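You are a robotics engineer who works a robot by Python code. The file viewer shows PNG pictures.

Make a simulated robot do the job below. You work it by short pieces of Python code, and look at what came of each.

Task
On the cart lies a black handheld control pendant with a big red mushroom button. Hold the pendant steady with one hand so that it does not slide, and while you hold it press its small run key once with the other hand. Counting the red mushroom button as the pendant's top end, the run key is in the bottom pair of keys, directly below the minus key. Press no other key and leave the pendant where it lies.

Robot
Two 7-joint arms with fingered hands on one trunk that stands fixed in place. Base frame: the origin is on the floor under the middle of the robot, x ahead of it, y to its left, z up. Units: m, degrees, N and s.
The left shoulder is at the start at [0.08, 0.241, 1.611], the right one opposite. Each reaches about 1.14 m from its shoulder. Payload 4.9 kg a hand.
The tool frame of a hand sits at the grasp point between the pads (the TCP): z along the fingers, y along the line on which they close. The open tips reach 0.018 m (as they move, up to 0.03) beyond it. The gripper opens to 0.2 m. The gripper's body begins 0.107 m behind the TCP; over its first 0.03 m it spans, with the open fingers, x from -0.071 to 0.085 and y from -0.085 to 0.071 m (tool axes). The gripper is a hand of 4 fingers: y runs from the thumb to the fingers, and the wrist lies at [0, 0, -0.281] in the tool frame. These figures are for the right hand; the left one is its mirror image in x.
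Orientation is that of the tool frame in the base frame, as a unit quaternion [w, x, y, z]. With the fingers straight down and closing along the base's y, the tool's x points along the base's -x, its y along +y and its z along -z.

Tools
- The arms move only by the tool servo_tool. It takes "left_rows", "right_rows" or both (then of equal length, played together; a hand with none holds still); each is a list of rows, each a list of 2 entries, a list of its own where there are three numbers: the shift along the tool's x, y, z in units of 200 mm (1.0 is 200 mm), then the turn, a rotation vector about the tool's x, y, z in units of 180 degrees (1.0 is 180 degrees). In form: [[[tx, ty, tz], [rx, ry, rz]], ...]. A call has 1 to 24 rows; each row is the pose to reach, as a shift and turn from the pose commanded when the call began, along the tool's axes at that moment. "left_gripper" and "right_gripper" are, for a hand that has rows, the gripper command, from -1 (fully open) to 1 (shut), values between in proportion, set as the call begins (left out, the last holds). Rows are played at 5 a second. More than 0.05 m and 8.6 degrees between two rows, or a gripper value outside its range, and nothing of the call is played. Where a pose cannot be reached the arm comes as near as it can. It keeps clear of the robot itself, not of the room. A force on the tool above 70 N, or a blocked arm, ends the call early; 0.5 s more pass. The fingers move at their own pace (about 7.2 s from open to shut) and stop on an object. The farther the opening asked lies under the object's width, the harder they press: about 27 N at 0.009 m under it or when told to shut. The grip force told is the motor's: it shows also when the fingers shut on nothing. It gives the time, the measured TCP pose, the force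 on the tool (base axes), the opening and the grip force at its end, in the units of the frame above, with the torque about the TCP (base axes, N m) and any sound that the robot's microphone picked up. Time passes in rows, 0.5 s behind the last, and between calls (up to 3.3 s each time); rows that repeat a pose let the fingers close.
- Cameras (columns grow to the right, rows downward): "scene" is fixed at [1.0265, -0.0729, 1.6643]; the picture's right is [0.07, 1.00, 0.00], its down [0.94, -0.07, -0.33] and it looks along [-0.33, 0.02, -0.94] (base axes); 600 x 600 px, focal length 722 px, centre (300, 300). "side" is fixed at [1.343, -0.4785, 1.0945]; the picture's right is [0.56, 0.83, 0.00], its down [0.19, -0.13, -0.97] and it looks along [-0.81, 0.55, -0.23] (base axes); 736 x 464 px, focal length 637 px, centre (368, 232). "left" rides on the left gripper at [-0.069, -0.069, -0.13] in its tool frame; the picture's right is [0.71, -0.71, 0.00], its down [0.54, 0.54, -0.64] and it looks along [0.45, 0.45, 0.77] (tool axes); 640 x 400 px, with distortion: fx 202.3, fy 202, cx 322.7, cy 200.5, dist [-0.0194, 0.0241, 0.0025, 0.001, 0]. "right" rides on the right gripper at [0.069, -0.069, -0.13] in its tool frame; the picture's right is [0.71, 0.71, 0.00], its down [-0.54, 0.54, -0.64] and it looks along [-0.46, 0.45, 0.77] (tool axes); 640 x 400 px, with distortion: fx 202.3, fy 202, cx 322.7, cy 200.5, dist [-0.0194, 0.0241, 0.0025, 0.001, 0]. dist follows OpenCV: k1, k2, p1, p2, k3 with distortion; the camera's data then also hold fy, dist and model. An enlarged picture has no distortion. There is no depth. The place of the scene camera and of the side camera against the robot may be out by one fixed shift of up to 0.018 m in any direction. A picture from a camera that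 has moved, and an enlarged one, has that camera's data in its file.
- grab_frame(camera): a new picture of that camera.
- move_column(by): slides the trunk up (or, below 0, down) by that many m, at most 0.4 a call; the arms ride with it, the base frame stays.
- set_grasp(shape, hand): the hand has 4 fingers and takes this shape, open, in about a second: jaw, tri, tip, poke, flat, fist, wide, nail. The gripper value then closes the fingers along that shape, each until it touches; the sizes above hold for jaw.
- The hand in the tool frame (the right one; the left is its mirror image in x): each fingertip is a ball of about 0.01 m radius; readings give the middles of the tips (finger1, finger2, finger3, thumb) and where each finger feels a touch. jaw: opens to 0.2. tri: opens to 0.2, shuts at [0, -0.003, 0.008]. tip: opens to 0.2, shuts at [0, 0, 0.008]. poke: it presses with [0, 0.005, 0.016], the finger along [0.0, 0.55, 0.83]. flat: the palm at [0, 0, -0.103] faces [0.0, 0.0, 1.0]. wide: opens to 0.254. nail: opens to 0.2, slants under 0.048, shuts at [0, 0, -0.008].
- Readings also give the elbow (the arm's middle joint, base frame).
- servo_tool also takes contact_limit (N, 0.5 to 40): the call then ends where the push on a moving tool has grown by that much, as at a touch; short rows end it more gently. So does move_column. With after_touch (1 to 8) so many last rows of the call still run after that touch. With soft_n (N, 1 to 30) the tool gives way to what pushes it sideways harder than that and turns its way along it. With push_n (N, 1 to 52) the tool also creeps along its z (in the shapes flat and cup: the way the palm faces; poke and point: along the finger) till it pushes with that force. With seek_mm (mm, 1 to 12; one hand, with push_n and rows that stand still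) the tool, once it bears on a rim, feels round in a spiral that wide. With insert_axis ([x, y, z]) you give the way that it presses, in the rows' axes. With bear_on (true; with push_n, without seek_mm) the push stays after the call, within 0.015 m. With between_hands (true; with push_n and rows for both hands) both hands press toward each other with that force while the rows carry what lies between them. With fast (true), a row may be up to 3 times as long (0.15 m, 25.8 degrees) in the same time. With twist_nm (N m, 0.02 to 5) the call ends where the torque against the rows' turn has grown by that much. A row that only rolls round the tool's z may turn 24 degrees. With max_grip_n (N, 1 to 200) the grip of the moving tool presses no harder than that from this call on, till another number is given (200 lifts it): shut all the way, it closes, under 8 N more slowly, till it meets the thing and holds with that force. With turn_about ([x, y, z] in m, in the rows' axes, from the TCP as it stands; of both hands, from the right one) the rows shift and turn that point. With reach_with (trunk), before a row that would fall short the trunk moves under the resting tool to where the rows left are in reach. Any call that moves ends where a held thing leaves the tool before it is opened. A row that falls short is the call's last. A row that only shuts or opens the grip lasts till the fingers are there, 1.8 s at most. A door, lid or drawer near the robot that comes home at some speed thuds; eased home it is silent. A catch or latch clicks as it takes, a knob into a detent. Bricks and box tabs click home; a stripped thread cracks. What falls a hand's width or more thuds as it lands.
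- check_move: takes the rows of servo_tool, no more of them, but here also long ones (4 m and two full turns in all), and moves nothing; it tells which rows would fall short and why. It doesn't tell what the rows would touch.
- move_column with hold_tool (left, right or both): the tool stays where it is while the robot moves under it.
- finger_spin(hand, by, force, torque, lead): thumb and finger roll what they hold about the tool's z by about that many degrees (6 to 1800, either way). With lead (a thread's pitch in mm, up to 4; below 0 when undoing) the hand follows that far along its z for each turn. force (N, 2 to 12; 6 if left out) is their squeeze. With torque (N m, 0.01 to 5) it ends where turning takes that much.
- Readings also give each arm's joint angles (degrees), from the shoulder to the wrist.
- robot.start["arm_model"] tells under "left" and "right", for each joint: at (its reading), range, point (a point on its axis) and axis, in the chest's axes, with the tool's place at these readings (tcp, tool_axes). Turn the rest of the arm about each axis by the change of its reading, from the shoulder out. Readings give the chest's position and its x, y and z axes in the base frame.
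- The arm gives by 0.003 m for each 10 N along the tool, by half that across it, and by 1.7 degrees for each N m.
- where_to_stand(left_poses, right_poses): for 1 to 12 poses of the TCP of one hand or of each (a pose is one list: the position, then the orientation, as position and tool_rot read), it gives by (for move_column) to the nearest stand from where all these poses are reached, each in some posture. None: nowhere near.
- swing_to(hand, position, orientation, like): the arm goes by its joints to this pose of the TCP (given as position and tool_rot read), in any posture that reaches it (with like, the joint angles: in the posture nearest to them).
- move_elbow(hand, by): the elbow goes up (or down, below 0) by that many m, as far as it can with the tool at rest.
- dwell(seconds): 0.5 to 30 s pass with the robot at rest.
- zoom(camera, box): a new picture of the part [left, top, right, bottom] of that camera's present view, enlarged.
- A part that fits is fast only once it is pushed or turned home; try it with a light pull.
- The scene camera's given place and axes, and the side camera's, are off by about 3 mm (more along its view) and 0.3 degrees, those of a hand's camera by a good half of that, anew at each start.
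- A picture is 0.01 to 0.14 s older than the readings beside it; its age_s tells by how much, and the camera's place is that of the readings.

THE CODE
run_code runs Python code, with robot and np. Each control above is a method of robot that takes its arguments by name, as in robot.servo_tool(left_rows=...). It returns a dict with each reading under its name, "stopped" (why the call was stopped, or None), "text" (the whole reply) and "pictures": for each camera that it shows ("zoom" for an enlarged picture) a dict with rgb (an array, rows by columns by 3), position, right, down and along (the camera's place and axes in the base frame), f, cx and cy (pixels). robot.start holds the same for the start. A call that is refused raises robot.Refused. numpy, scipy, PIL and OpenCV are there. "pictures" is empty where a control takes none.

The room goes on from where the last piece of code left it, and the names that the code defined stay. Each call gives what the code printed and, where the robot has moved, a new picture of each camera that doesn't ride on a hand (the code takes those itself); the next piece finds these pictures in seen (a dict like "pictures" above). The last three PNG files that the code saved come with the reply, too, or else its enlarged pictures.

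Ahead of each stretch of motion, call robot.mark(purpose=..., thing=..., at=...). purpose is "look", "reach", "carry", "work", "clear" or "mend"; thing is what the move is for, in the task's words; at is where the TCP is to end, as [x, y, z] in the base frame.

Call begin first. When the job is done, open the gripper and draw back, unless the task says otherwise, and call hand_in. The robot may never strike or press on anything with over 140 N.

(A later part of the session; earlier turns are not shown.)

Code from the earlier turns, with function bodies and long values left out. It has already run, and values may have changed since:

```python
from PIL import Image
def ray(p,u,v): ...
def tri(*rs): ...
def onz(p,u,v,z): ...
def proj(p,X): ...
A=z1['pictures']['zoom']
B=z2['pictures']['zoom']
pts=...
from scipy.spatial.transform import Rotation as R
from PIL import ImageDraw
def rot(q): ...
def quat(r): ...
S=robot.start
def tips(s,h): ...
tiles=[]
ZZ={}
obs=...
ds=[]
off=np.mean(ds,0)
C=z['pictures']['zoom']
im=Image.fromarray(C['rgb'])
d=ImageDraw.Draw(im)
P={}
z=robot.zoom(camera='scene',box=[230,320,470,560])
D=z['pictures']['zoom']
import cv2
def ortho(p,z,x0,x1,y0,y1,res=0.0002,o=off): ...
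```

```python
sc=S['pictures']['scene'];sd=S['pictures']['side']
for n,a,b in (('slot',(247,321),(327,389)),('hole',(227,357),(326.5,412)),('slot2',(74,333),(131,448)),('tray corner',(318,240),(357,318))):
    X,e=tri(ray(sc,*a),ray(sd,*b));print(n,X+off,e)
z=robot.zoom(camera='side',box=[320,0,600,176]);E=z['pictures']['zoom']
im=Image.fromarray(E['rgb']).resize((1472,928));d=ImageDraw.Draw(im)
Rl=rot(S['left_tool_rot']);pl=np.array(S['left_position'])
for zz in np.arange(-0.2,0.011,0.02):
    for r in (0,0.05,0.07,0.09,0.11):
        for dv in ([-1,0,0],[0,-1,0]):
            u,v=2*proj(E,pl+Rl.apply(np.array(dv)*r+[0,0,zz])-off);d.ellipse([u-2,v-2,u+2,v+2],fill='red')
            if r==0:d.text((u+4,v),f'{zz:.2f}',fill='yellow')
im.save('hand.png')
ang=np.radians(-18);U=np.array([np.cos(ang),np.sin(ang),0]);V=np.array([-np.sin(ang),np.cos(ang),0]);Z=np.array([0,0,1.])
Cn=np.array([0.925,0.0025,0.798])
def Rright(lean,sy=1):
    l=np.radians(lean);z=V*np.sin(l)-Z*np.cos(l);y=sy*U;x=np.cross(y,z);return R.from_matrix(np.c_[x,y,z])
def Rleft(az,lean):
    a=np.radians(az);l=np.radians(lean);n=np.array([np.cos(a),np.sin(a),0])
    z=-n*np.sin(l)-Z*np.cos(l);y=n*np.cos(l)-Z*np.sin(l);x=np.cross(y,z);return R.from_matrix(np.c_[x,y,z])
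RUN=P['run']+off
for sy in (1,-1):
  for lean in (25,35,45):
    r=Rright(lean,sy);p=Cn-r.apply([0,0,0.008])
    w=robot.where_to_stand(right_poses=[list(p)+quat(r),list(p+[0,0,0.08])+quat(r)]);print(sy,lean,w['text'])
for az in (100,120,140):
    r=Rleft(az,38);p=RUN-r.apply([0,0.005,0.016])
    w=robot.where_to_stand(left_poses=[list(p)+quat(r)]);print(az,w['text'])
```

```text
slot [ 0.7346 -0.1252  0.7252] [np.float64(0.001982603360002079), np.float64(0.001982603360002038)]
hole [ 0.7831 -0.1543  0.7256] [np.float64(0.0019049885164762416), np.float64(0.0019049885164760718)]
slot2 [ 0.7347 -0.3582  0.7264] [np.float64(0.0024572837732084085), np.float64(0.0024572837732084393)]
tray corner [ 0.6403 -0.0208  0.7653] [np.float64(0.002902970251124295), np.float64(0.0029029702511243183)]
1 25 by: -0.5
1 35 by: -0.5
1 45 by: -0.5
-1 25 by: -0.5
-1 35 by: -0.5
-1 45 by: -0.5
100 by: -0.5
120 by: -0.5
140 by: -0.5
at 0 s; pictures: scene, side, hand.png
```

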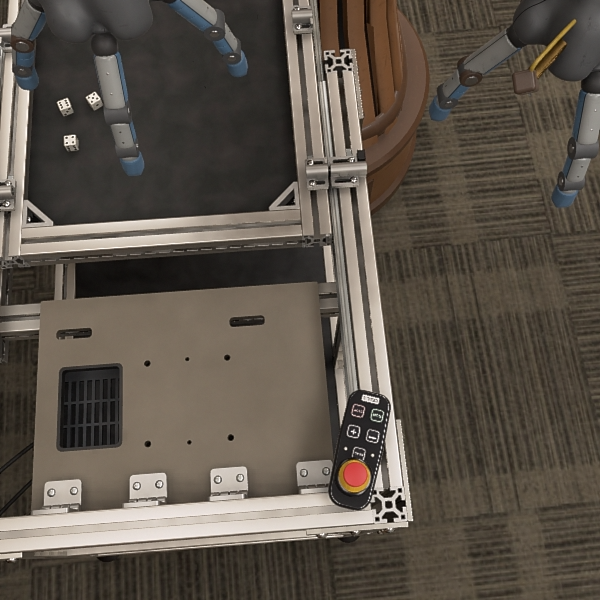

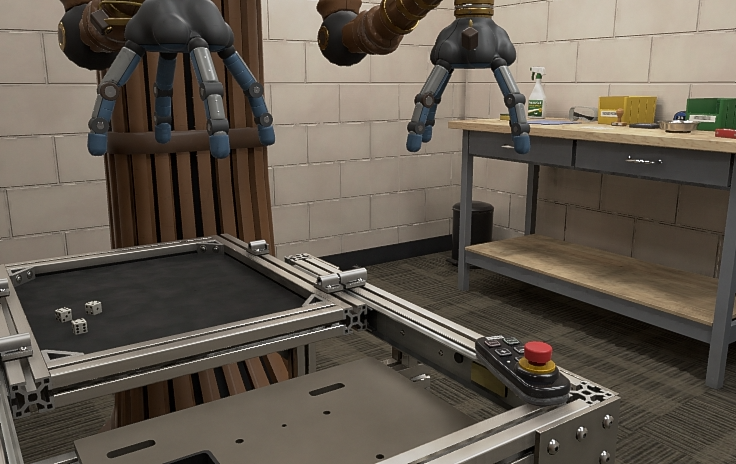

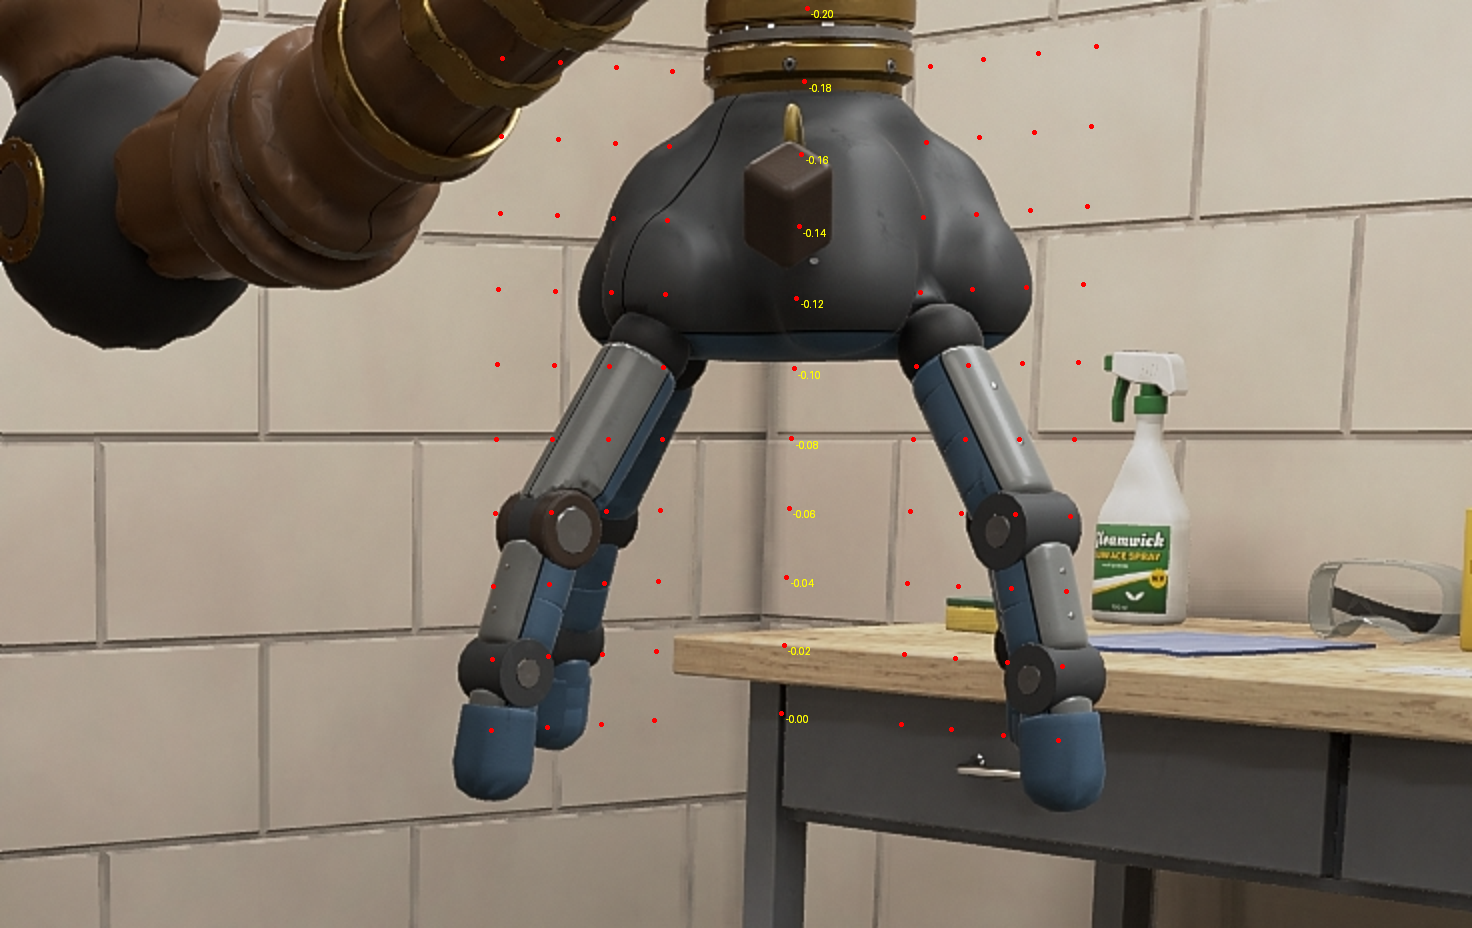

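```python
from scipy.optimize import least_squares
AM=S['arm_model']
def fk(h,q,dz=0):
    m=AM[h];Rm=np.eye(3);t=np.zeros(3);ps=[]
    for i in range(7):
        p=np.array(m['point'][i]);ps.append(Rm@p+t)
        a=np.array(m['axis'][i]);Ri=R.from_rotvec(a/np.linalg.norm(a)*np.radians(q[i]-m['at'][i])).as_matrix()
        t=Rm@(p-Ri@p)+t;Rm=Rm@Ri
    Ca=np.array(S['chest axes']).T;c=np.array(S['chest position'])+[0,0,dz]
    return Ca@(Rm@np.array(m['tcp'])+t)+c,R.from_matrix(Ca@Rm@np.array(m['tool_axes']).T),np.array(ps)@Ca.T+c
print(fk('right',AM['right']['at'])[0],fk('right',AM['right']['at'])[2][3])
def ik(h,p,r,dz,q0=None):
    m=AM[h];lo,hi=np.array(m['range']).T;q0=np.clip(m['at'] if q0 is None else q0,lo+.1,hi-.1)
    def f(q):
        pp,rr,ps=fk(h,q,dz);return np.r_[(pp-p)*1000,np.degrees((rr*r.inv()).as_rotvec())*5,(q-q0)*0.002,q[2]*0.01]
    s=least_squares(f,q0,bounds=(lo,hi));return s.x,np.linalg.norm(s.fun[:6]),fk(h,s.x,dz)[2][3]
for dz in (-0.35,-0.4,-0.5):
    for lean in (25,35):
        r=Rright(lean,-1);p=Cn-r.apply([0,0,0.008]);q,e,el=ik('right',p,r,dz);print('R',dz,lean,q.round(0),round(e,1),el)
    for az in (100,120,140):
        r=Rleft(az,38);p=RUN-r.apply([0,0.005,0.016]);q,e,el=ik('left',p,r,dz);print('L',dz,az,q.round(0),round(e,1),el)
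def row(p0,r0,p,r): return [list(r0.inv().apply(np.array(p)-p0)/0.2),list((r0.inv()*r).as_rotvec()/np.pi)]
r=Rright(35,-1);p=Cn-r.apply([0,0,0.008])
print(robot.check_move(right_rows=[row(np.array(S['right_position']),rot(S['right_tool_rot']),p,r)])['text'])
r=Rleft(130,38);p=RUN-r.apply([0,0.005,0.016])
print(robot.check_move(left_rows=[row(np.array(S['left_position']),rot(S['left_tool_rot']),p,r)])['text'])
```

```text
[ 0.5424 -0.2154  1.0265] [ 0.1518 -0.2398  1.1674]
R -0.35 25 [  -9.   58.   -0.   37.   22.  -84. -153.] 0.0 [ 0.4775 -0.1784  1.0614]
R -0.35 35 [  -6.   53.   -0.   43.   32.  -82. -156.] 0.0 [ 0.4614 -0.1994  1.0274]
L -0.35 100 [ -3.  50.   1.  52.  36. -92. 107.] 0.0 [0.4463 0.2203 1.002 ]
L -0.35 120 [ -6.  40.   1.  69.  30. -86. 129.] 0.0 [0.3984 0.2117 0.9457]
L -0.35 140 [ -9.  34.   1.  80.  19. -81. 151.] 0.0 [0.3625 0.1965 0.9147]
R -0.4 25 [  -9.   59.   -0.   43.   22.  -90. -151.] 0.0 [ 0.4798 -0.1783  1.0161]
R -0.4 35 [  -6.   54.   -0.   49.   32.  -87. -153.] 0.0 [ 0.4646 -0.1992  0.9827]
L -0.4 100 [ -4.  51.   1.  56.  36. -96. 110.] 0.0 [0.4525 0.2196 0.9611]
L -0.4 120 [ -6.  42.   1.  73.  30. -91. 131.] 0.0 [0.4096 0.2103 0.9075]
L -0.4 140 [ -9.  37.   1.  83.  18. -86. 152.] 0.0 [0.3766 0.1939 0.8771]
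R -0.5 25 [  -9.   63.   -0.   48.   23.  -99. -147.] 0.0 [ 0.493  -0.1764  0.9468]
R -0.5 35 [  -6.   58.   -0.   55.   32.  -96. -148.] 0.0 [ 0.48   -0.1977  0.9113]
L -0.5 100 [  -4.   56.    2.   61.   37. -104.  116.] 0.0 [0.4722 0.2177 0.8937]
L -0.5 120 [  -6.   48.    2.   77.   30. -100.  136.] 0.0 [0.4384 0.2067 0.8427]
L -0.5 140 [ -9.  43.   1.  86.  18. -96. 155.] 0.0 [0.4114 0.1874 0.8128]
right hand would fall short: row 1 (row 1: the arm is stretched; short by 0.111 m and 18.0 degrees; the last pose is in reach with the trunk moved by -0.25 m; with reach_with the robot looks for a place from which the rows are in reach)
right fingertips at the last pose, as now bent (base frame): [[0.897, -0.083, 0.737], [0.82, 0.036, 0.8], [0.951, 0.087, 0.863], [1.029, -0.032, 0.8]]
left hand would fall short: row 1 (row 1: the arm is stretched; short by 0.044 m and 6.0 degrees; the last pose is in reach with the trunk moved by -0.2 m; with reach_with the robot looks for a place from which the rows are in reach)
left fingertips at the last pose, as now bent (base frame): [[0.972, 0.098, 0.817], [0.832, 0.093, 0.749], [0.804, -0.044, 0.817], [0.944, -0.039, 0.885]]
at 0 s; pictures: scene, side
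```

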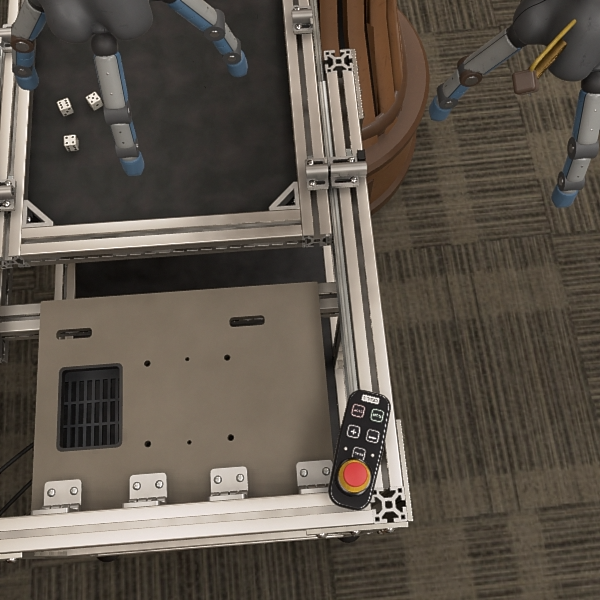

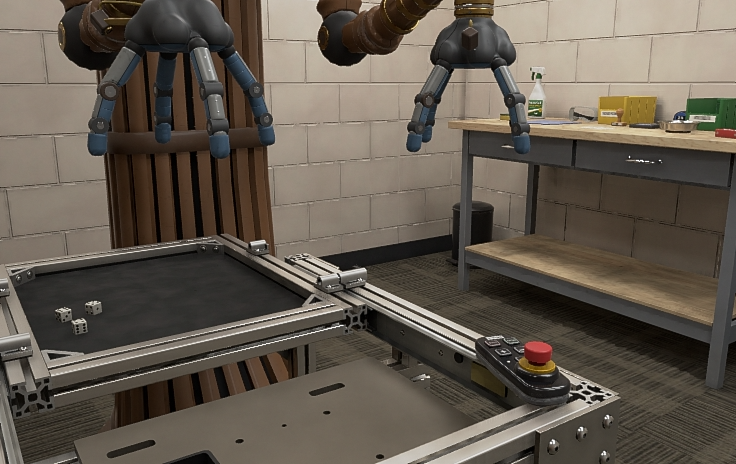

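```python
robot.mark(purpose='reach',thing='run key of the control pendant',at=[0.83,0.16,0.90])
s=robot.set_grasp(shape='poke',hand='left');print(s['text'])
z=robot.zoom(camera='side',box=[320,0,600,176]);E=z['pictures']['zoom']
im=Image.fromarray(E['rgb']).resize((1472,928));d=ImageDraw.Draw(im)
Rl=rot(s['left_tool_rot']);pl=np.array(s['left_position'])
for zz in np.arange(-0.2,0.021,0.02):
    for r in (0,0.03,0.05,0.07,0.09,0.11):
        for dv in ([-1,0,0],[0,-1,0]):
            u,v=2*proj(E,pl+Rl.apply(np.array(dv)*r+[0,0,zz])-off);d.ellipse([u-2,v-2,u+2,v+2],fill='red')
            if r==0:d.text((u+4,v),f'{zz:.2f}',fill='yellow')
im.save('hand.png')
g=robot.grab_frame(camera='left');Image.fromarray(g['pictures']['left']['rgb']).save('l.png')
```

```text
time: 1.6
left_position: [0.6067, 0.2159, 1.0082]
left_tool_rot: [0.0, 0.001, 1.0, 0.0]
left_ft_force: [-0.3, -0.3, -0.1]
left_torque: [-0.01, -0.01, -0.01]
left_finger_gap: 0.0001
left_grasp_force: 0.0
left_shape: poke
left_fingertips: [[-0.0331, 0.0002, -0.0372], [-0.0002, 0.0328, -0.0341], [0.0332, -0.0001, -0.0369], [0.0003, 0.004, 0.0055]]
left_joint angles: [-4.1, 10.7, 1.5, 100.7, -0.3, -111.3, 92.5]
left_elbow: [0.2026, 0.2314, 1.1803]
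right_position: [0.5464, -0.2156, 1.0244]
right_tool_rot: [-0.001, 0.0, 1.0, 0.0]
right_ft_force: [0.6, 0.1, -0.7]
right_torque: [0.0, 0.03, -0.01]
right_finger_gap: 0.1998
right_grasp_force: 0.0
right_shape: jaw
right_fingertips: [[0.1084, 0.0003, 0.0076], [-0.0003, 0.1094, 0.0085], [-0.1099, 0.0005, 0.0075], [0.0002, -0.1094, 0.0079]]
right_joint angles: [3.6, 4.0, -7.0, 111.5, 0.5, -115.4, -86.4]
right_elbow: [0.1547, -0.2412, 1.1675]
trunk travel left (down, up): [-0.629, 0.211]
chest position: [0.0051, 0.0007, 1.6106]
chest axes: [[1.0, 0.0, -0.0033], [0.0, 1.0, 0.0], [0.0033, 0.0, 1.0]]
at 2 s; pictures: scene, side, hand.png, l.png
```

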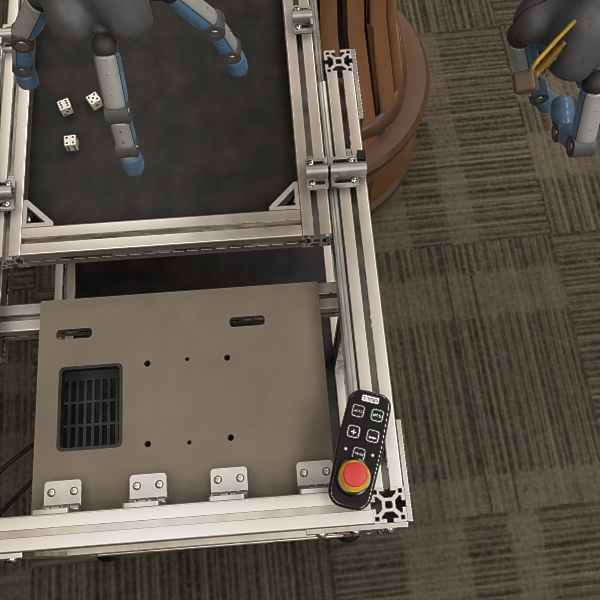

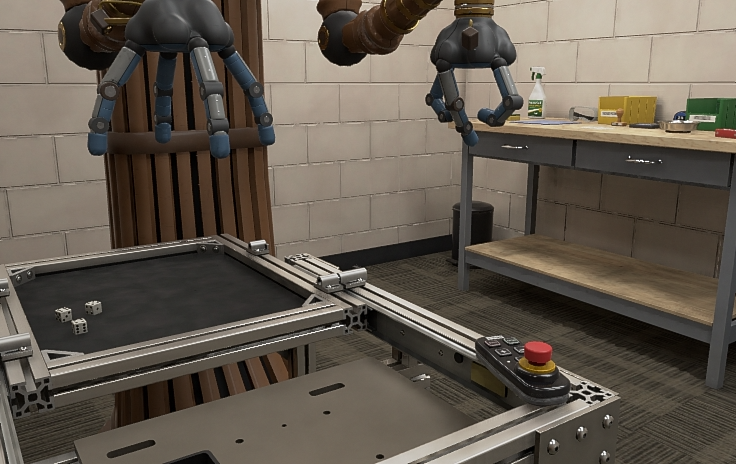

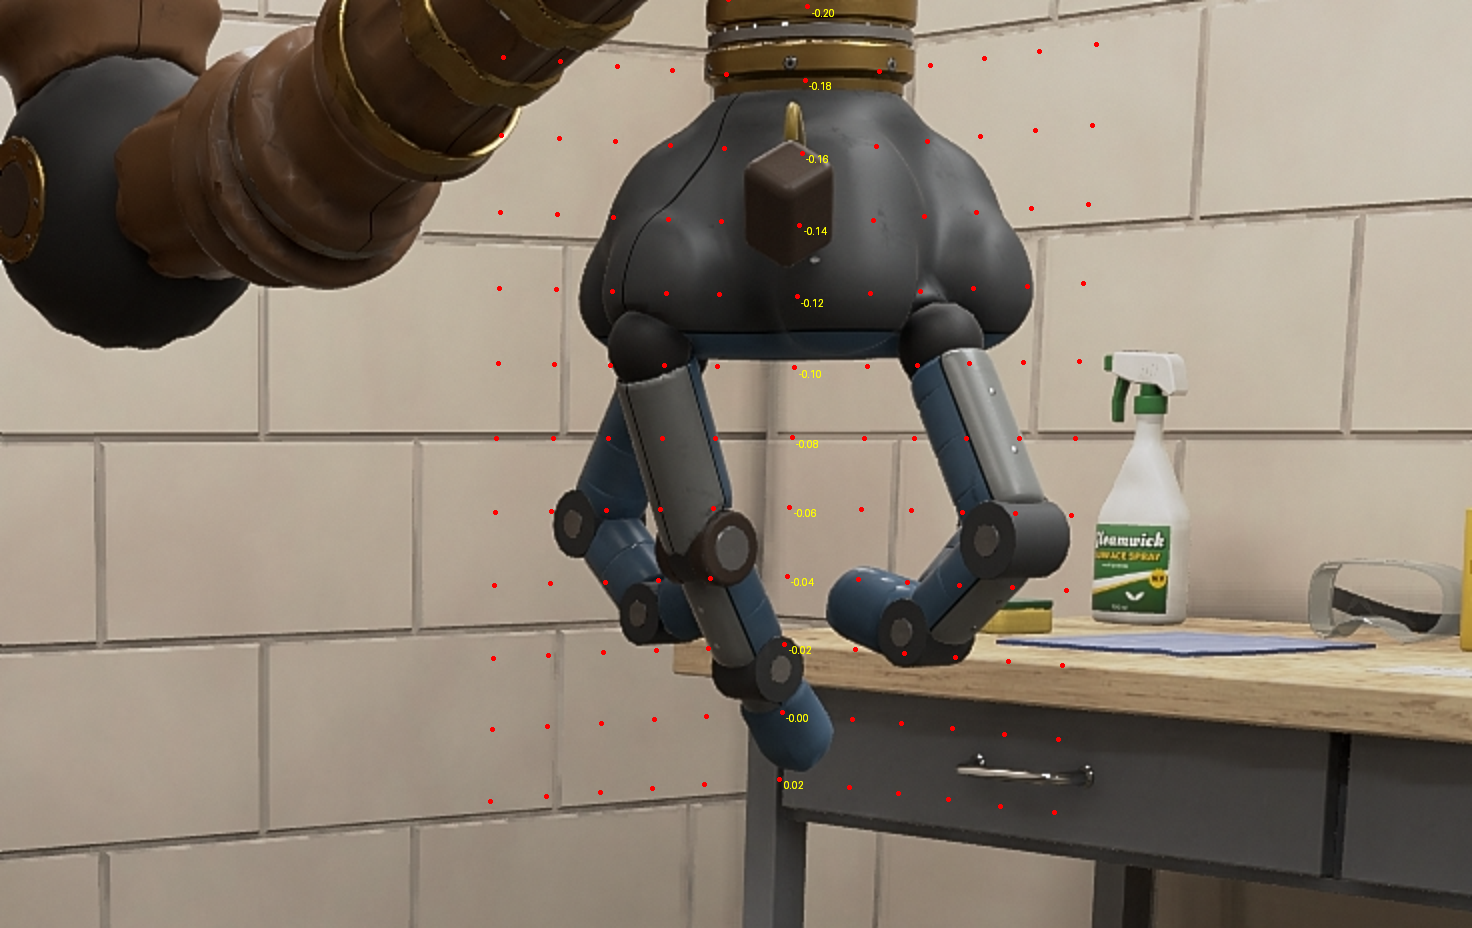

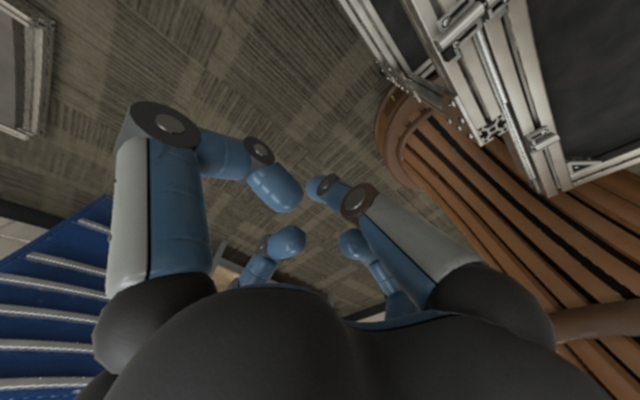

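```python
def seg(a,b,r,n=6): return [np.r_[np.array(a)+(np.array(b)-np.array(a))*t,r] for t in np.linspace(0,1,n)]
def finger(dv,prof):
    q=[np.array([dv[0]*r,dv[1]*r,z]) for r,z in prof]
    return seg(q[0],q[1],0.014)+seg(q[1],q[2],0.013)+seg(q[2],q[3],0.0115,4)+[np.r_[q[1],0.017],np.r_[q[2],0.015]]
def body(sx):
    o=[]
    for a in np.arange(0,360,22.5):
        c,s_=np.cos(np.radians(a)),np.sin(np.radians(a))
        o+=[[0.05*c,0.05*s_,-0.122,0.022],[0.035*c,0.035*s_,-0.148,0.022]]
    o+=seg([0,0,-0.17],[0,0,-0.29],0.04)+[[sx*0.073,-0.073,-0.138,0.022]]
    return [np.array(x) for x in o]
def prof(r):
    b=np.array([0.058,-0.105]);t=np.array([r,0.008 if r<0.12 else -0.014]);d=t-b;L=np.linalg.norm(d);n=np.array([d[1],-d[0]])/L
    k=0.9*np.sqrt(max(0,0.1265**2-L**2))/2
    return [b,b+d*0.45+n*k,b+d*0.81+n*k*0.55,t]
def jaw(gap,spare=None):
    r=gap/2+0.01;o=body(1)
    for dv in ((0,1),(0,-1)):o+=finger(dv,prof(r))
    for dv in ((1,0),(-1,0)):o+=finger(dv,prof(spare or r))
    return np.array(o)
cur=[(0.058,-0.105),(0.087,-0.054),(0.056,-0.025),(0.033,-0.037)]
PK=np.array(body(-1)+finger((1,0),cur)+finger((-1,0),cur)+finger((0,1),cur))
TH=np.array(finger((0,-1),[(0.058,-0.105),(0.033,-0.05),(0.010,-0.015),(-0.004,0.0055)]))
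TIP=np.array([0,0.0045,0.006])
def place(M,p,r): return np.c_[p+r.apply(M[:,:3]),M[:,3]]
from scipy.spatial.distance import cdist
def clr(a,b): return (cdist(a[:,:3],b[:,:3])-a[:,3:]-b[:,3]).min()
def boxd(M,c,h,ax=np.eye(3)):
    d=np.abs((M[:,:3]-c)@ax)-h;return (np.linalg.norm(np.maximum(d,0),axis=1)+np.minimum(d.max(1),0)-M[:,3]).min()
AX=np.c_[U,V,Z]
def env(M): return min(boxd(M,[0.925,0.0025,0.796],[0.07,0.025,0.011],AX),boxd(M,[0.958,-0.008,0.818],[0.016,0.016,0.015],AX),boxd(M,[0.7,0.012,0.76],[0.31,0.042,0.025]),boxd(M,[0.99,-0.2,0.76],[0.025,0.25,0.025]))
def Rl3(az,lean,roll): return Rleft(az,lean)*R.from_rotvec([0,0,np.radians(roll)])
for spare in (None,0.146):
  for rl in (25,30,35,40):
    r=Rright(rl,-1);RH=place(jaw(0.136,spare),Cn-r.apply([0,0,0.008]),r);res=[]
    for az in range(70,181,10):
        for lean in (20,25,30,35,40,45,50,55):
            for roll in range(-90,91,15):
                l=Rl3(az,lean,roll);p=RUN+[0,0,0.008]-l.apply(TIP)
                a=place(PK,p,l);t=place(TH,p,l)
                res.append((round(clr(np.r_[a,t],RH),4),round(env(a),4),az,lean,roll,round(np.degrees(np.arccos(min(1,-l.apply([0,0.553,0.833])[2]))))))
    res=[x for x in res if x[1]>0.010];res.sort(reverse=True)
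    print(spare,rl,[tuple(map(float,x)) for x in res[:4]],'|',[tuple(map(float,x)) for x in res if x[5]<=12][:3])
```

```text
None 25 [(0.0015, 0.0106, 80.0, 50.0, 0.0, 16.0), (0.0008, 0.012, 80.0, 55.0, 0.0, 21.0), (0.0004, 0.0117, 110.0, 55.0, -60.0, 45.0), (0.0001, 0.0153, 80.0, 35.0, -15.0, 9.0)] | [(0.0001, 0.0153, 80.0, 35.0, -15.0, 9.0), (-0.0011, 0.0169, 80.0, 40.0, -15.0, 11.0), (-0.0013, 0.0109, 160.0, 35.0, 0.0, 2.0)]
None 30 [(0.0017, 0.0117, 110.0, 55.0, -60.0, 45.0), (0.0015, 0.0103, 100.0, 50.0, -45.0, 33.0), (0.0013, 0.0152, 110.0, 50.0, -60.0, 42.0), (-0.0004, 0.0106, 80.0, 50.0, 0.0, 16.0)] | [(-0.0005, 0.0137, 80.0, 30.0, -15.0, 9.0), (-0.0019, 0.0153, 80.0, 35.0, -15.0, 9.0), (-0.0026, 0.0119, 170.0, 35.0, 15.0, 9.0)]
None 35 [(0.004, 0.0116, 110.0, 45.0, -45.0, 30.0), (0.0031, 0.0109, 90.0, 55.0, -30.0, 30.0), (0.0029, 0.0117, 110.0, 55.0, -60.0, 45.0), (0.0025, 0.0152, 110.0, 50.0, -60.0, 42.0)] | [(-0.0016, 0.0122, 80.0, 25.0, -15.0, 11.0), (-0.0021, 0.0112, 90.0, 25.0, 0.0, 9.0), (-0.0027, 0.0101, 90.0, 35.0, 15.0, 9.0)]
None 40 [(0.0048, 0.0101, 100.0, 50.0, -30.0, 26.0), (0.0036, 0.0112, 120.0, 45.0, -45.0, 30.0), (0.0034, 0.0152, 110.0, 50.0, -60.0, 42.0), (0.0034, 0.0117, 110.0, 55.0, -60.0, 45.0)] | [(-0.0026, 0.0112, 90.0, 25.0, 0.0, 9.0), (-0.0029, 0.0101, 90.0, 35.0, 15.0, 9.0), (-0.0034, 0.0122, 80.0, 25.0, -15.0, 11.0)]
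0.146 25 [(0.0008, 0.012, 100.0, 55.0, -60.0, 45.0), (0.0004, 0.0117, 110.0, 55.0, -60.0, 45.0), (-0.0013, 0.0109, 160.0, 35.0, 0.0, 2.0), (-0.0017, 0.0155, 100.0, 50.0, -60.0, 42.0)] | [(-0.0013, 0.0109, 160.0, 35.0, 0.0, 2.0), (-0.003, 0.0161, 150.0, 30.0, 0.0, 4.0), (-0.0038, 0.011, 150.0, 35.0, 0.0, 2.0)]
0.146 30 [(0.0049, 0.0132, 100.0, 55.0, 90.0, 61.0), (0.0017, 0.0117, 110.0, 55.0, -60.0, 45.0), (0.0015, 0.0103, 100.0, 50.0, -45.0, 33.0), (0.0013, 0.0152, 110.0, 50.0, -60.0, 42.0)] | [(-0.0026, 0.0119, 170.0, 35.0, 15.0, 9.0), (-0.0037, 0.0158, 160.0, 30.0, 15.0, 9.0), (-0.0047, 0.0123, 160.0, 35.0, 15.0, 9.0)]
0.146 35 [(0.012, 0.0132, 100.0, 55.0, 90.0, 61.0), (0.0054, 0.0162, 100.0, 50.0, 90.0, 58.0), (0.0048, 0.0128, 110.0, 50.0, 90.0, 58.0), (0.0044, 0.0116, 110.0, 45.0, -45.0, 30.0)] | [(-0.0043, 0.0119, 170.0, 35.0, 15.0, 9.0), (-0.0044, 0.0183, 100.0, 40.0, -15.0, 11.0), (-0.0053, 0.0186, 100.0, 45.0, 0.0, 11.0)]
0.146 40 [(0.0124, 0.0132, 100.0, 55.0, 90.0, 61.0), (0.0096, 0.0162, 100.0, 50.0, 90.0, 58.0), (0.0077, 0.0128, 110.0, 50.0, 90.0, 58.0), (0.0062, 0.0116, 110.0, 45.0, -45.0, 30.0)] | [(0.0002, 0.0186, 100.0, 45.0, 0.0, 11.0), (-0.0004, 0.0183, 100.0, 40.0, -15.0, 11.0), (-0.0022, 0.0191, 100.0, 35.0, -15.0, 9.0)]
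at 2 s; pictures: none, as the robot has not moved
```

```python
def finger(dv,prof):
    q=[np.array([dv[0]*r,dv[1]*r,z]) for r,z in prof]
    return seg(q[0],q[1],0.012,8)+seg(q[1],q[2],0.011)+seg(q[2],q[3],0.0105,4)+[np.r_[q[1],0.0135],np.r_[q[2],0.012]]
cur=[(0.058,-0.105),(0.089,-0.054),(0.057,-0.026),(0.033,-0.037)]
PK=np.array(body(-1)+finger((1,0),cur)+finger((-1,0),cur)+finger((0,1),cur))
TH=np.array(finger((0,-1),[(0.058,-0.105),(0.033,-0.05),(0.010,-0.015),(-0.004,0.0055)]))
from scipy.optimize import differential_evolution
def evalc(x,spare):
    rl,yaw,dv,az,lean,roll=x
    r=R.from_rotvec([0,0,np.radians(yaw)])*Rright(rl,-1);RH=place(JW[spare],Cn+dv*V-r.apply([0,0,0.008]),r)
    l=Rl3(az,lean,roll);p=RUN+[0,0,0.008]-l.apply(TIP);a=place(PK,p,l);t=place(TH,p,l);al=np.r_[a,t]
    return min(clr(al,RH),clr(al+[0,0,0.010,0],RH)),env(a),np.degrees(np.arccos(min(1,-l.apply([0,0.553,0.833])[2])))
JW={None:jaw(0.136),0.146:jaw(0.136,0.146)}
for spare,mx in ((None,38),(0.146,31)):
  for tilt in (15,35,60):
    def cost(x):
        c,e,t=evalc(x,spare);return -c+5*max(0,0.010-e)+0.002*max(0,t-tilt)
    o=differential_evolution(cost,[(10,mx),(-5,5),(-0.004,0.004),(50,200),(0,65),(-180,180)],maxiter=50,popsize=12,seed=1,polish=False)
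    print(spare,tilt,o.x.round(3),np.round(evalc(o.x,spare),4))
```

```text
None 15 [24.946  1.736  0.004 76.775 48.36   0.98 ] [ 0.0073  0.0102 14.8272]
None 35 [14.058  4.76   0.004 77.437 63.975  3.809] [ 0.0092  0.0101 30.5351]
None 60 [ 37.71    3.89   -0.004 121.953  48.216 -41.687] [ 0.0139  0.0101 30.3462]
0.146 15 [ 28.651   2.878  -0.003 172.808  39.452  12.4  ] [0.0037 0.0101 9.4591]
0.146 35 [ 30.988   2.325  -0.004  99.183  63.214 -10.002] [ 0.0136  0.0101 30.5079]
0.146 60 [ 30.493   4.919  -0.004 115.529  52.678 -49.002] [ 0.0158  0.01   37.4817]
at 2 s; pictures: none, as the robot has not moved
```

```python
for az,lean,roll in ((122,48,-42),(115,50,-36),(110,52,-30),(105,54,-25),(100,56,-20),(95,58,-15),(90,60,-10),(110,50,-40),(105,52,-35),(100,54,-30)):
    l=Rl3(az,lean,roll);p=RUN+[0,0,0.008]-l.apply(TIP);q,e,el=ik('left',p,l,-0.32)
    print(az,lean,roll,np.round(evalc([38,2,-0.003,az,lean,roll],None),4),q.round(0),round(e,1),el)
res=[]
for az in range(76,130,3):
    for lean in range(40,70,2):
        for roll in range(-48,12,3):
            if az-roll>150: continue
            c,e,t=evalc([38,2,-0.003,az,lean,roll],None)
            if e>0.009: res.append((round(c,4),round(e,4),round(t),az,lean,roll))
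res.sort(reverse=True)
for x in res[:12]:print(*x)
```

```text
122 48 -42 [ 0.0117  0.0104 30.3689] [ -4.  35.   2.  69.  38. -76. 166.] 0.0 [0.3704 0.223  0.9489]
115 50 -36 [ 0.0107  0.0071 28.5788] [ -2.  38.   2.  63.  44. -78. 151.] 0.0 [0.3872 0.2302 0.9636]
110 52 -30 [ 0.0106  0.0073 27.0974] [ -1.  40.   2.  58.  48. -80. 139.] 0.0 [0.4009 0.2358 0.9768]
105 54 -25 [ 0.0048  0.0093 26.4794] [ -0.  43.   2.  51.  51. -82. 127.] 0.0 [0.4174 0.241  0.9945]
100 56 -20 [-0.0026  0.0116 26.2831] [  0.  48.   2.  43.  54. -83. 115.] 0.0 [0.4376 0.2461 1.0194]
95 58 -15 [-0.0086  0.0133 26.5668] [  1.  54.   2.  29.  57. -84. 101.] 0.0 [0.465  0.2514 1.0601]
90 60 -10 [-0.0139  0.0139 27.36  ] [  1.  63.   7.  11.  54. -83.  84.] 8.1 [0.4957 0.257  1.1219]
110 50 -40 [ 0.0101  0.0094 30.6884] [ -2.  41.   2.  58.  46. -81. 150.] 0.0 [0.4038 0.2332 0.9798]
105 52 -35 [ 0.01    0.0094 29.5637] [ -1.  44.   2.  52.  49. -82. 138.] 0.0 [0.4195 0.2384 0.997 ]
100 54 -30 [ 0.006   0.011  28.7087] [  0.  48.   2.  43.  52. -84. 126.] 0.0 [0.4387 0.2435 1.0207]
0.0115 0.009 29 106 52 -33
0.0113 0.0093 27 109 50 -33
0.011 0.0093 29 109 50 -36
0.0109 0.0099 27 112 48 -36
0.0107 0.0107 27 106 50 -33
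0.0105 0.009 30 103 54 -33
0.0104 0.011 26 109 48 -33
0.0103 0.0117 26 112 46 -36
0.0103 0.0095 26 109 50 -30
0.0102 0.011 27 109 48 -36
0.0099 0.0106 29 103 52 -33
0.0099 0.0096 30 109 50 -39
at 2 s; pictures: none, as the robot has not moved
```

```python
RR=R.from_rotvec([0,0,np.radians(2)])*Rright(37,-1);G=Cn-0.003*V-RR.apply([0,0,0.008])
RL=Rl3(110,48,-35);K=RUN+[0,0,0.010]-RL.apply(TIP)
print(G,K,RL.as_matrix(),RL.apply([0,0.553,0.833]))
sh=np.array([-0.06,0,0.30])
pR,rR,pL,rL=np.array(s['right_position']),rot(s['right_tool_rot']),np.array(s['left_position']),rot(s['left_tool_rot'])
LH=np.r_[PK,TH]
for ex in (0,0.02,0.05):
    print(clr(place(jaw(0.2),G,RR),place(LH,K-ex*V,RL)))
    print(robot.check_move(right_rows=[row(pR,rR,G+sh,RR)],left_rows=[row(pL,rL,K+sh-ex*V,RL)])['text'])
RHm=place(jaw(0.136),G,RR)
best=[]
for a in range(60,220,10):
    for el in range(10,90,10):
        dvec=np.array([np.cos(np.radians(a))*np.cos(np.radians(el)),np.sin(np.radians(a))*np.cos(np.radians(el)),np.sin(np.radians(el))])
        cs=[clr(RHm,place(LH,K+[0,0,0.008]+dvec*t,RL)) for t in (0.01,0.02,0.04,0.06,0.1)]
        best.append((round(sum(cs),3),a,el,np.round(cs,3)))
best.sort(key=lambda x:-x[0])
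for b in best[:6]:print(b)
print([round(clr(RHm,place(LH,K+[0,0,t],RL)),4) for t in (-0.005,0,0.005,0.01,0.02)])
for dz in (0,-0.16,-0.32):
    print('R',dz,ik('right',np.array([0.82,-0.07,0.98]),RR,dz))
    print('L',dz,ik('left',np.array([0.78,0.17,0.98]),RL,dz))
```

```text
[ 0.9227 -0.005   0.8044] [0.8914 0.0291 0.8238] [[-0.6385 -0.7265  0.2542]
 [-0.6408  0.3189 -0.6983]
 [ 0.4263 -0.6087 -0.6691]] [-0.19   -0.4054 -0.894 ]
0.010811023109500658
every row is in reach
left fingertips at the last pose, as now bent (base frame): [[0.842, 0.076, 1.135], [0.797, 0.063, 1.127], [0.799, 0.033, 1.163], [0.828, 0.026, 1.118]]
right fingertips at the last pose, as now bent (base frame): [[0.839, -0.085, 1.034], [0.758, 0.029, 1.099], [0.886, 0.083, 1.165], [0.968, -0.031, 1.1]]
-0.005159532120597016
every row is in reach
left fingertips at the last pose, as now bent (base frame): [[0.835, 0.057, 1.135], [0.791, 0.044, 1.127], [0.793, 0.014, 1.163], [0.822, 0.007, 1.118]]
right fingertips at the last pose, as now bent (base frame): [[0.839, -0.085, 1.034], [0.758, 0.029, 1.099], [0.886, 0.083, 1.165], [0.968, -0.031, 1.1]]
-0.0197470500887729
every row is in reach
left fingertips at the last pose, as now bent (base frame): [[0.826, 0.028, 1.135], [0.782, 0.015, 1.127], [0.784, -0.014, 1.163], [0.813, -0.021, 1.118]]
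right fingertips at the last pose, as now bent (base frame): [[0.839, -0.085, 1.034], [0.758, 0.029, 1.099], [0.886, 0.083, 1.165], [0.968, -0.031, 1.1]]
(np.float64(0.221), 120, 20, array([0.018, 0.026, 0.039, 0.052, 0.085]))
(np.float64(0.218), 120, 30, array([0.018, 0.026, 0.039, 0.052, 0.082]))
(np.float64(0.217), 130, 40, array([0.018, 0.025, 0.04 , 0.052, 0.082]))
(np.float64(0.216), 110, 10, array([0.018, 0.025, 0.038, 0.052, 0.083]))
(np.float64(0.21), 130, 30, array([0.019, 0.026, 0.038, 0.049, 0.079]))
(np.float64(0.209), 110, 20, array([0.017, 0.025, 0.037, 0.049, 0.08 ]))
[np.float64(0.009), np.float64(0.0107), np.float64(0.011), np.float64(0.0111), np.float64(0.01)]
R 0 (array([  -0.5628,   33.7374,   -0.1706,   53.9998,   36.165 ,  -78.2063,
       -167.8794]), np.float64(0.00022969050659958631), array([ 0.3626, -0.2374,  1.2618]))
L 0 (array([ 10.1944,  25.5489,   1.6477,  62.2393,  47.1871, -82.3183,
       128.9476]), np.float64(7.924356909969364e-05), array([0.3062, 0.2836, 1.2251]))
R -0.16 (array([  -0.4395,   34.949 ,   -0.3401,   74.1961,   35.5765,  -95.6057,
       -155.3413]), np.float64(0.00012910152952577667), array([ 0.3699, -0.2379,  1.1079]))
L -0.16 (array([  9.9863,  26.7115,   1.7324,  82.6777,  47.0023, -97.0166,
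       144.816 ]), np.float64(5.704800786403539e-05), array([0.314 , 0.2841, 1.0699]))
R -0.32 (array([  -0.4651,   43.2229,   -0.2862,   83.0661,   37.8831, -109.4079,
       -144.8955]), np.float64(0.00010160910269625224), array([ 0.4162, -0.2374,  0.9932]))
L -0.32 (array([   9.6678,   34.8762,    2.1412,   92.9467,   49.7964, -109.4007,
        158.8608]), np.float64(7.35475330314652e-05), array([0.3651, 0.2918, 0.9475]))
at 2 s; pictures: scene, side
```

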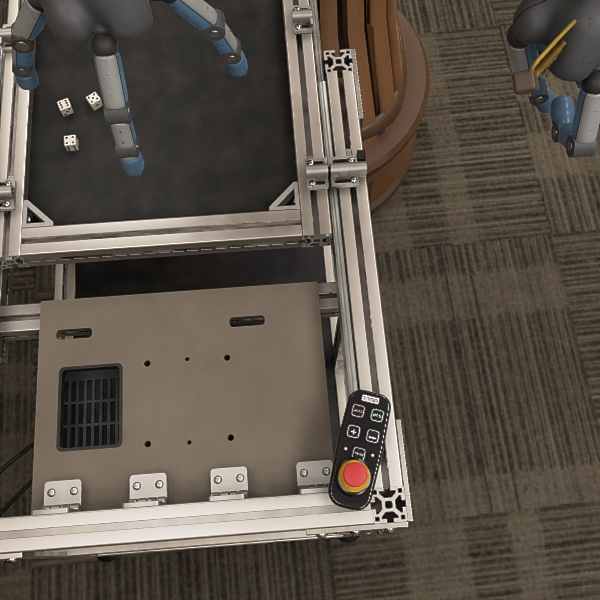

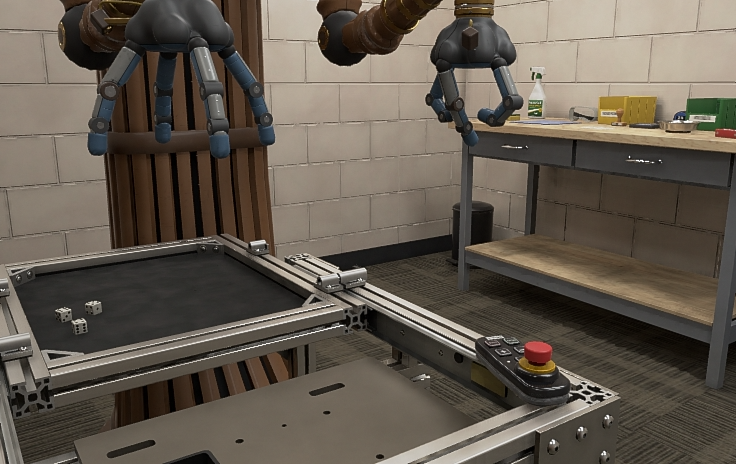

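```python
cmd={'right':(pR,rR),'left':(pL,rL)}
def slerp(a,b,t): return a*R.from_rotvec((a.inv()*b).as_rotvec()*t)
def path(h,p,r,n,via=None,ease=True):
    p0,r0=cmd[h];out=[];p=np.array(p)
    for i in range(1,n+1):
        t=i/n
        if ease:t=0.5*t+0.5*(3*t*t-2*t**3)
        q=p0+(p-p0)*t if via is None else (1-t)**2*p0+2*t*(1-t)*np.array(via)+t*t*p
        out.append((q,slerp(r0,r,t)))
    return out
def rows(h,ps): return [row(*cmd[h],p,r) for p,r in ps]
def brief(s):
    print('stopped',s['stopped'],'t',s['time'],'chest',s.get('chest position'))
    for h in ('left','right'):print(h,*[s.get(h+'_'+k) for k in ('position','tool_rot','ft_force','finger_gap','grasp_force','joint angles','elbow')])
a=path('right',[0.82,-0.085,0.98],slerp(rR,RR,0.87),14);b=path('left',[0.79,0.19,0.97],slerp(rL,RL,0.9),14)
print(min(clr(place(jaw(0.2),*x),place(LH,*y)) for x,y in zip(a,b)))
c=robot.check_move(right_rows=rows('right',a),left_rows=rows('left',b));print(c['text'])
if c['text'].startswith('every row'):
    robot.mark(purpose='reach',thing='control pendant',at=[float(x) for x in G])
    s=robot.servo_tool(right_rows=rows('right',a),left_rows=rows('left',b),right_gripper=-0.64);brief(s)
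    cmd={'right':a[-1],'left':b[-1]}
    if s['stopped'] is None:
        s=robot.move_column(by=-0.32,hold_tool='both');print(s['text'])
```

```text
0.1867230615906793
every row is in reach
left fingertips at the last pose, as now bent (base frame): [[0.804, 0.234, 0.985], [0.759, 0.226, 0.976], [0.758, 0.194, 1.009], [0.787, 0.188, 0.964]]
right fingertips at the last pose, as now bent (base frame): [[0.778, -0.163, 0.916], [0.722, -0.035, 0.98], [0.862, 0.0, 1.033], [0.919, -0.129, 0.97]]
stopped None t 5.7 chest [0.0087, 0.0001, 1.6106]
left [0.7896, 0.1895, 0.9701] [-0.051, -0.384, 0.846, -0.367] [0.4, -0.3, 0.0] 0.0001 0.2 [-1.4, 30.1, 23.5, 58.6, 31.9, -88.7, 118.3] [0.336, 0.2534, 1.2417]
right [0.8195, -0.0854, 0.9825] [0.226, -0.505, 0.815, 0.17] [-0.1, -0.2, 0.2] 0.16 0.0 [4.3, 31.0, -9.5, 61.4, 34.9, -78.1, -152.3] [0.3459, -0.2546, 1.2485]
time: 10.8
left_position: [0.7893, 0.1899, 0.9701]
left_tool_rot: [-0.048, -0.384, 0.846, -0.366]
left_ft_force: [0.2, -1.1, 0.4]
left_torque: [-0.01, 0.03, 0.01]
left_finger_gap: 0.0001
left_grasp_force: 0.0
left_shape: poke
left_fingertips: [[-0.0341, -0.0002, -0.0388], [0.0008, 0.0337, -0.0389], [0.0338, -0.0008, -0.0391], [-0.0003, 0.0, 0.007]]
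left_joint angles: [4.6, 38.0, 10.1, 89.5, 42.0, -115.7, 148.7]
left_elbow: [0.3874, 0.2734, 0.9655]
right_position: [0.82, -0.0858, 0.9831]
right_tool_rot: [0.226, -0.505, 0.815, 0.17]
right_ft_force: [1.1, -0.1, 0.4]
right_torque: [0.03, 0.01, 0.02]
right_finger_gap: 0.16
right_grasp_force: 0.1
right_shape: jaw
right_fingertips: [[0.0909, 0.0006, 0.0083], [-0.0003, 0.0918, 0.0082], [-0.0901, 0.0, 0.0083], [0.0002, -0.0923, 0.0081]]
right_joint angles: [3.9, 42.8, -7.5, 87.0, 37.5, -109.8, -132.2]
right_elbow: [0.4152, -0.2584, 0.9931]
trunk travel left (down, up): [-0.309, 0.531]
chest position: [0.0067, -0.0004, 1.293]
chest axes: [[1.0, 0.0, -0.0055], [0.0, 1.0, -0.0003], [0.0055, 0.0003, 1.0]]
at 11 s; pictures: scene, side
```

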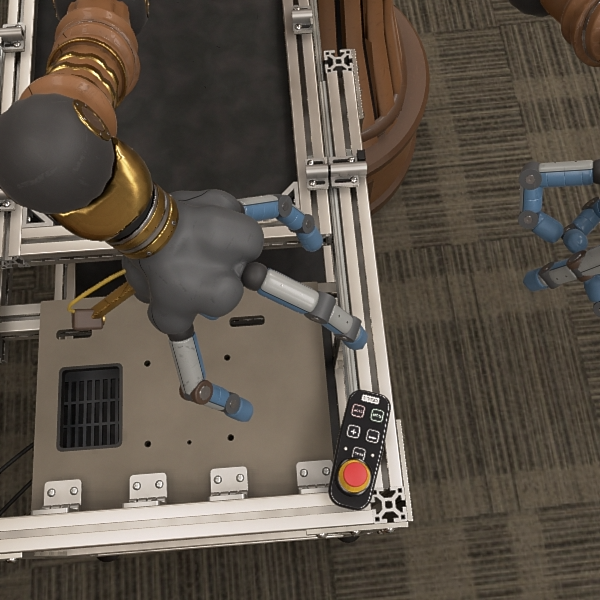

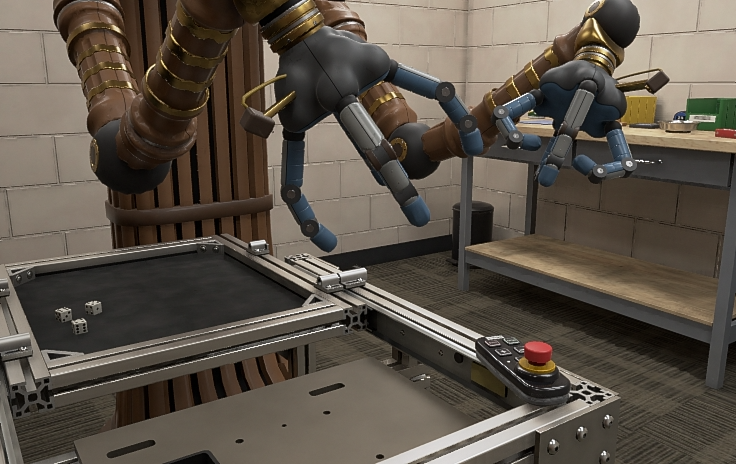

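```python
def zoomat(cam,X,half):
    p=robot.grab_frame(camera=cam)['pictures'][cam];u,v=proj(p,np.array(X)-(off if cam in('scene','side') else 0));H,W=p['rgb'].shape[:2]
    hw=half;hh=half*H/W
    u=np.clip(u,hw,W-hw);v=np.clip(v,hh,H-hh)
    return robot.zoom(camera=cam,box=[int(u-hw),int(v-hh),int(u+hw),int(v+hh)])['pictures']['zoom']
def show(z,name,Xs,sc=2):
    H,W=z['rgb'].shape[:2];im=Image.fromarray(z['rgb']).resize((W*sc,H*sc),Image.BICUBIC);d=ImageDraw.Draw(im)
    for X in Xs:
        u,v=proj(z,X)*sc;d.ellipse([u-3,v-3,u+3,v+3],outline='cyan')
    im.save(name)
Z1={}
for cam in ('left','right'):
    Z1[cam]=zoomat(cam,Cn,70);show(Z1[cam],cam+'.png',[x+off for x in P.values()])
    print(cam,{k:(proj(Z1[cam],x+off)*2).round() for k,x in P.items()})
```

```text
left {'run': array([583., 626.]), 'stop': array([669., 679.]), 'plus': array([705., 523.]), 'dot': array([743., 401.]), 'red': array([855., 113.]), 'cell': array([592., 762.]), 'post': array([ 467., -141.])}
right {'run': array([798., 640.]), 'stop': array([855., 560.]), 'plus': array([728., 456.]), 'dot': array([629., 334.]), 'red': array([356., 384.]), 'cell': array([914., 658.]), 'post': array([331., 327.])}
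at 11 s; pictures: left.png, right.png
```

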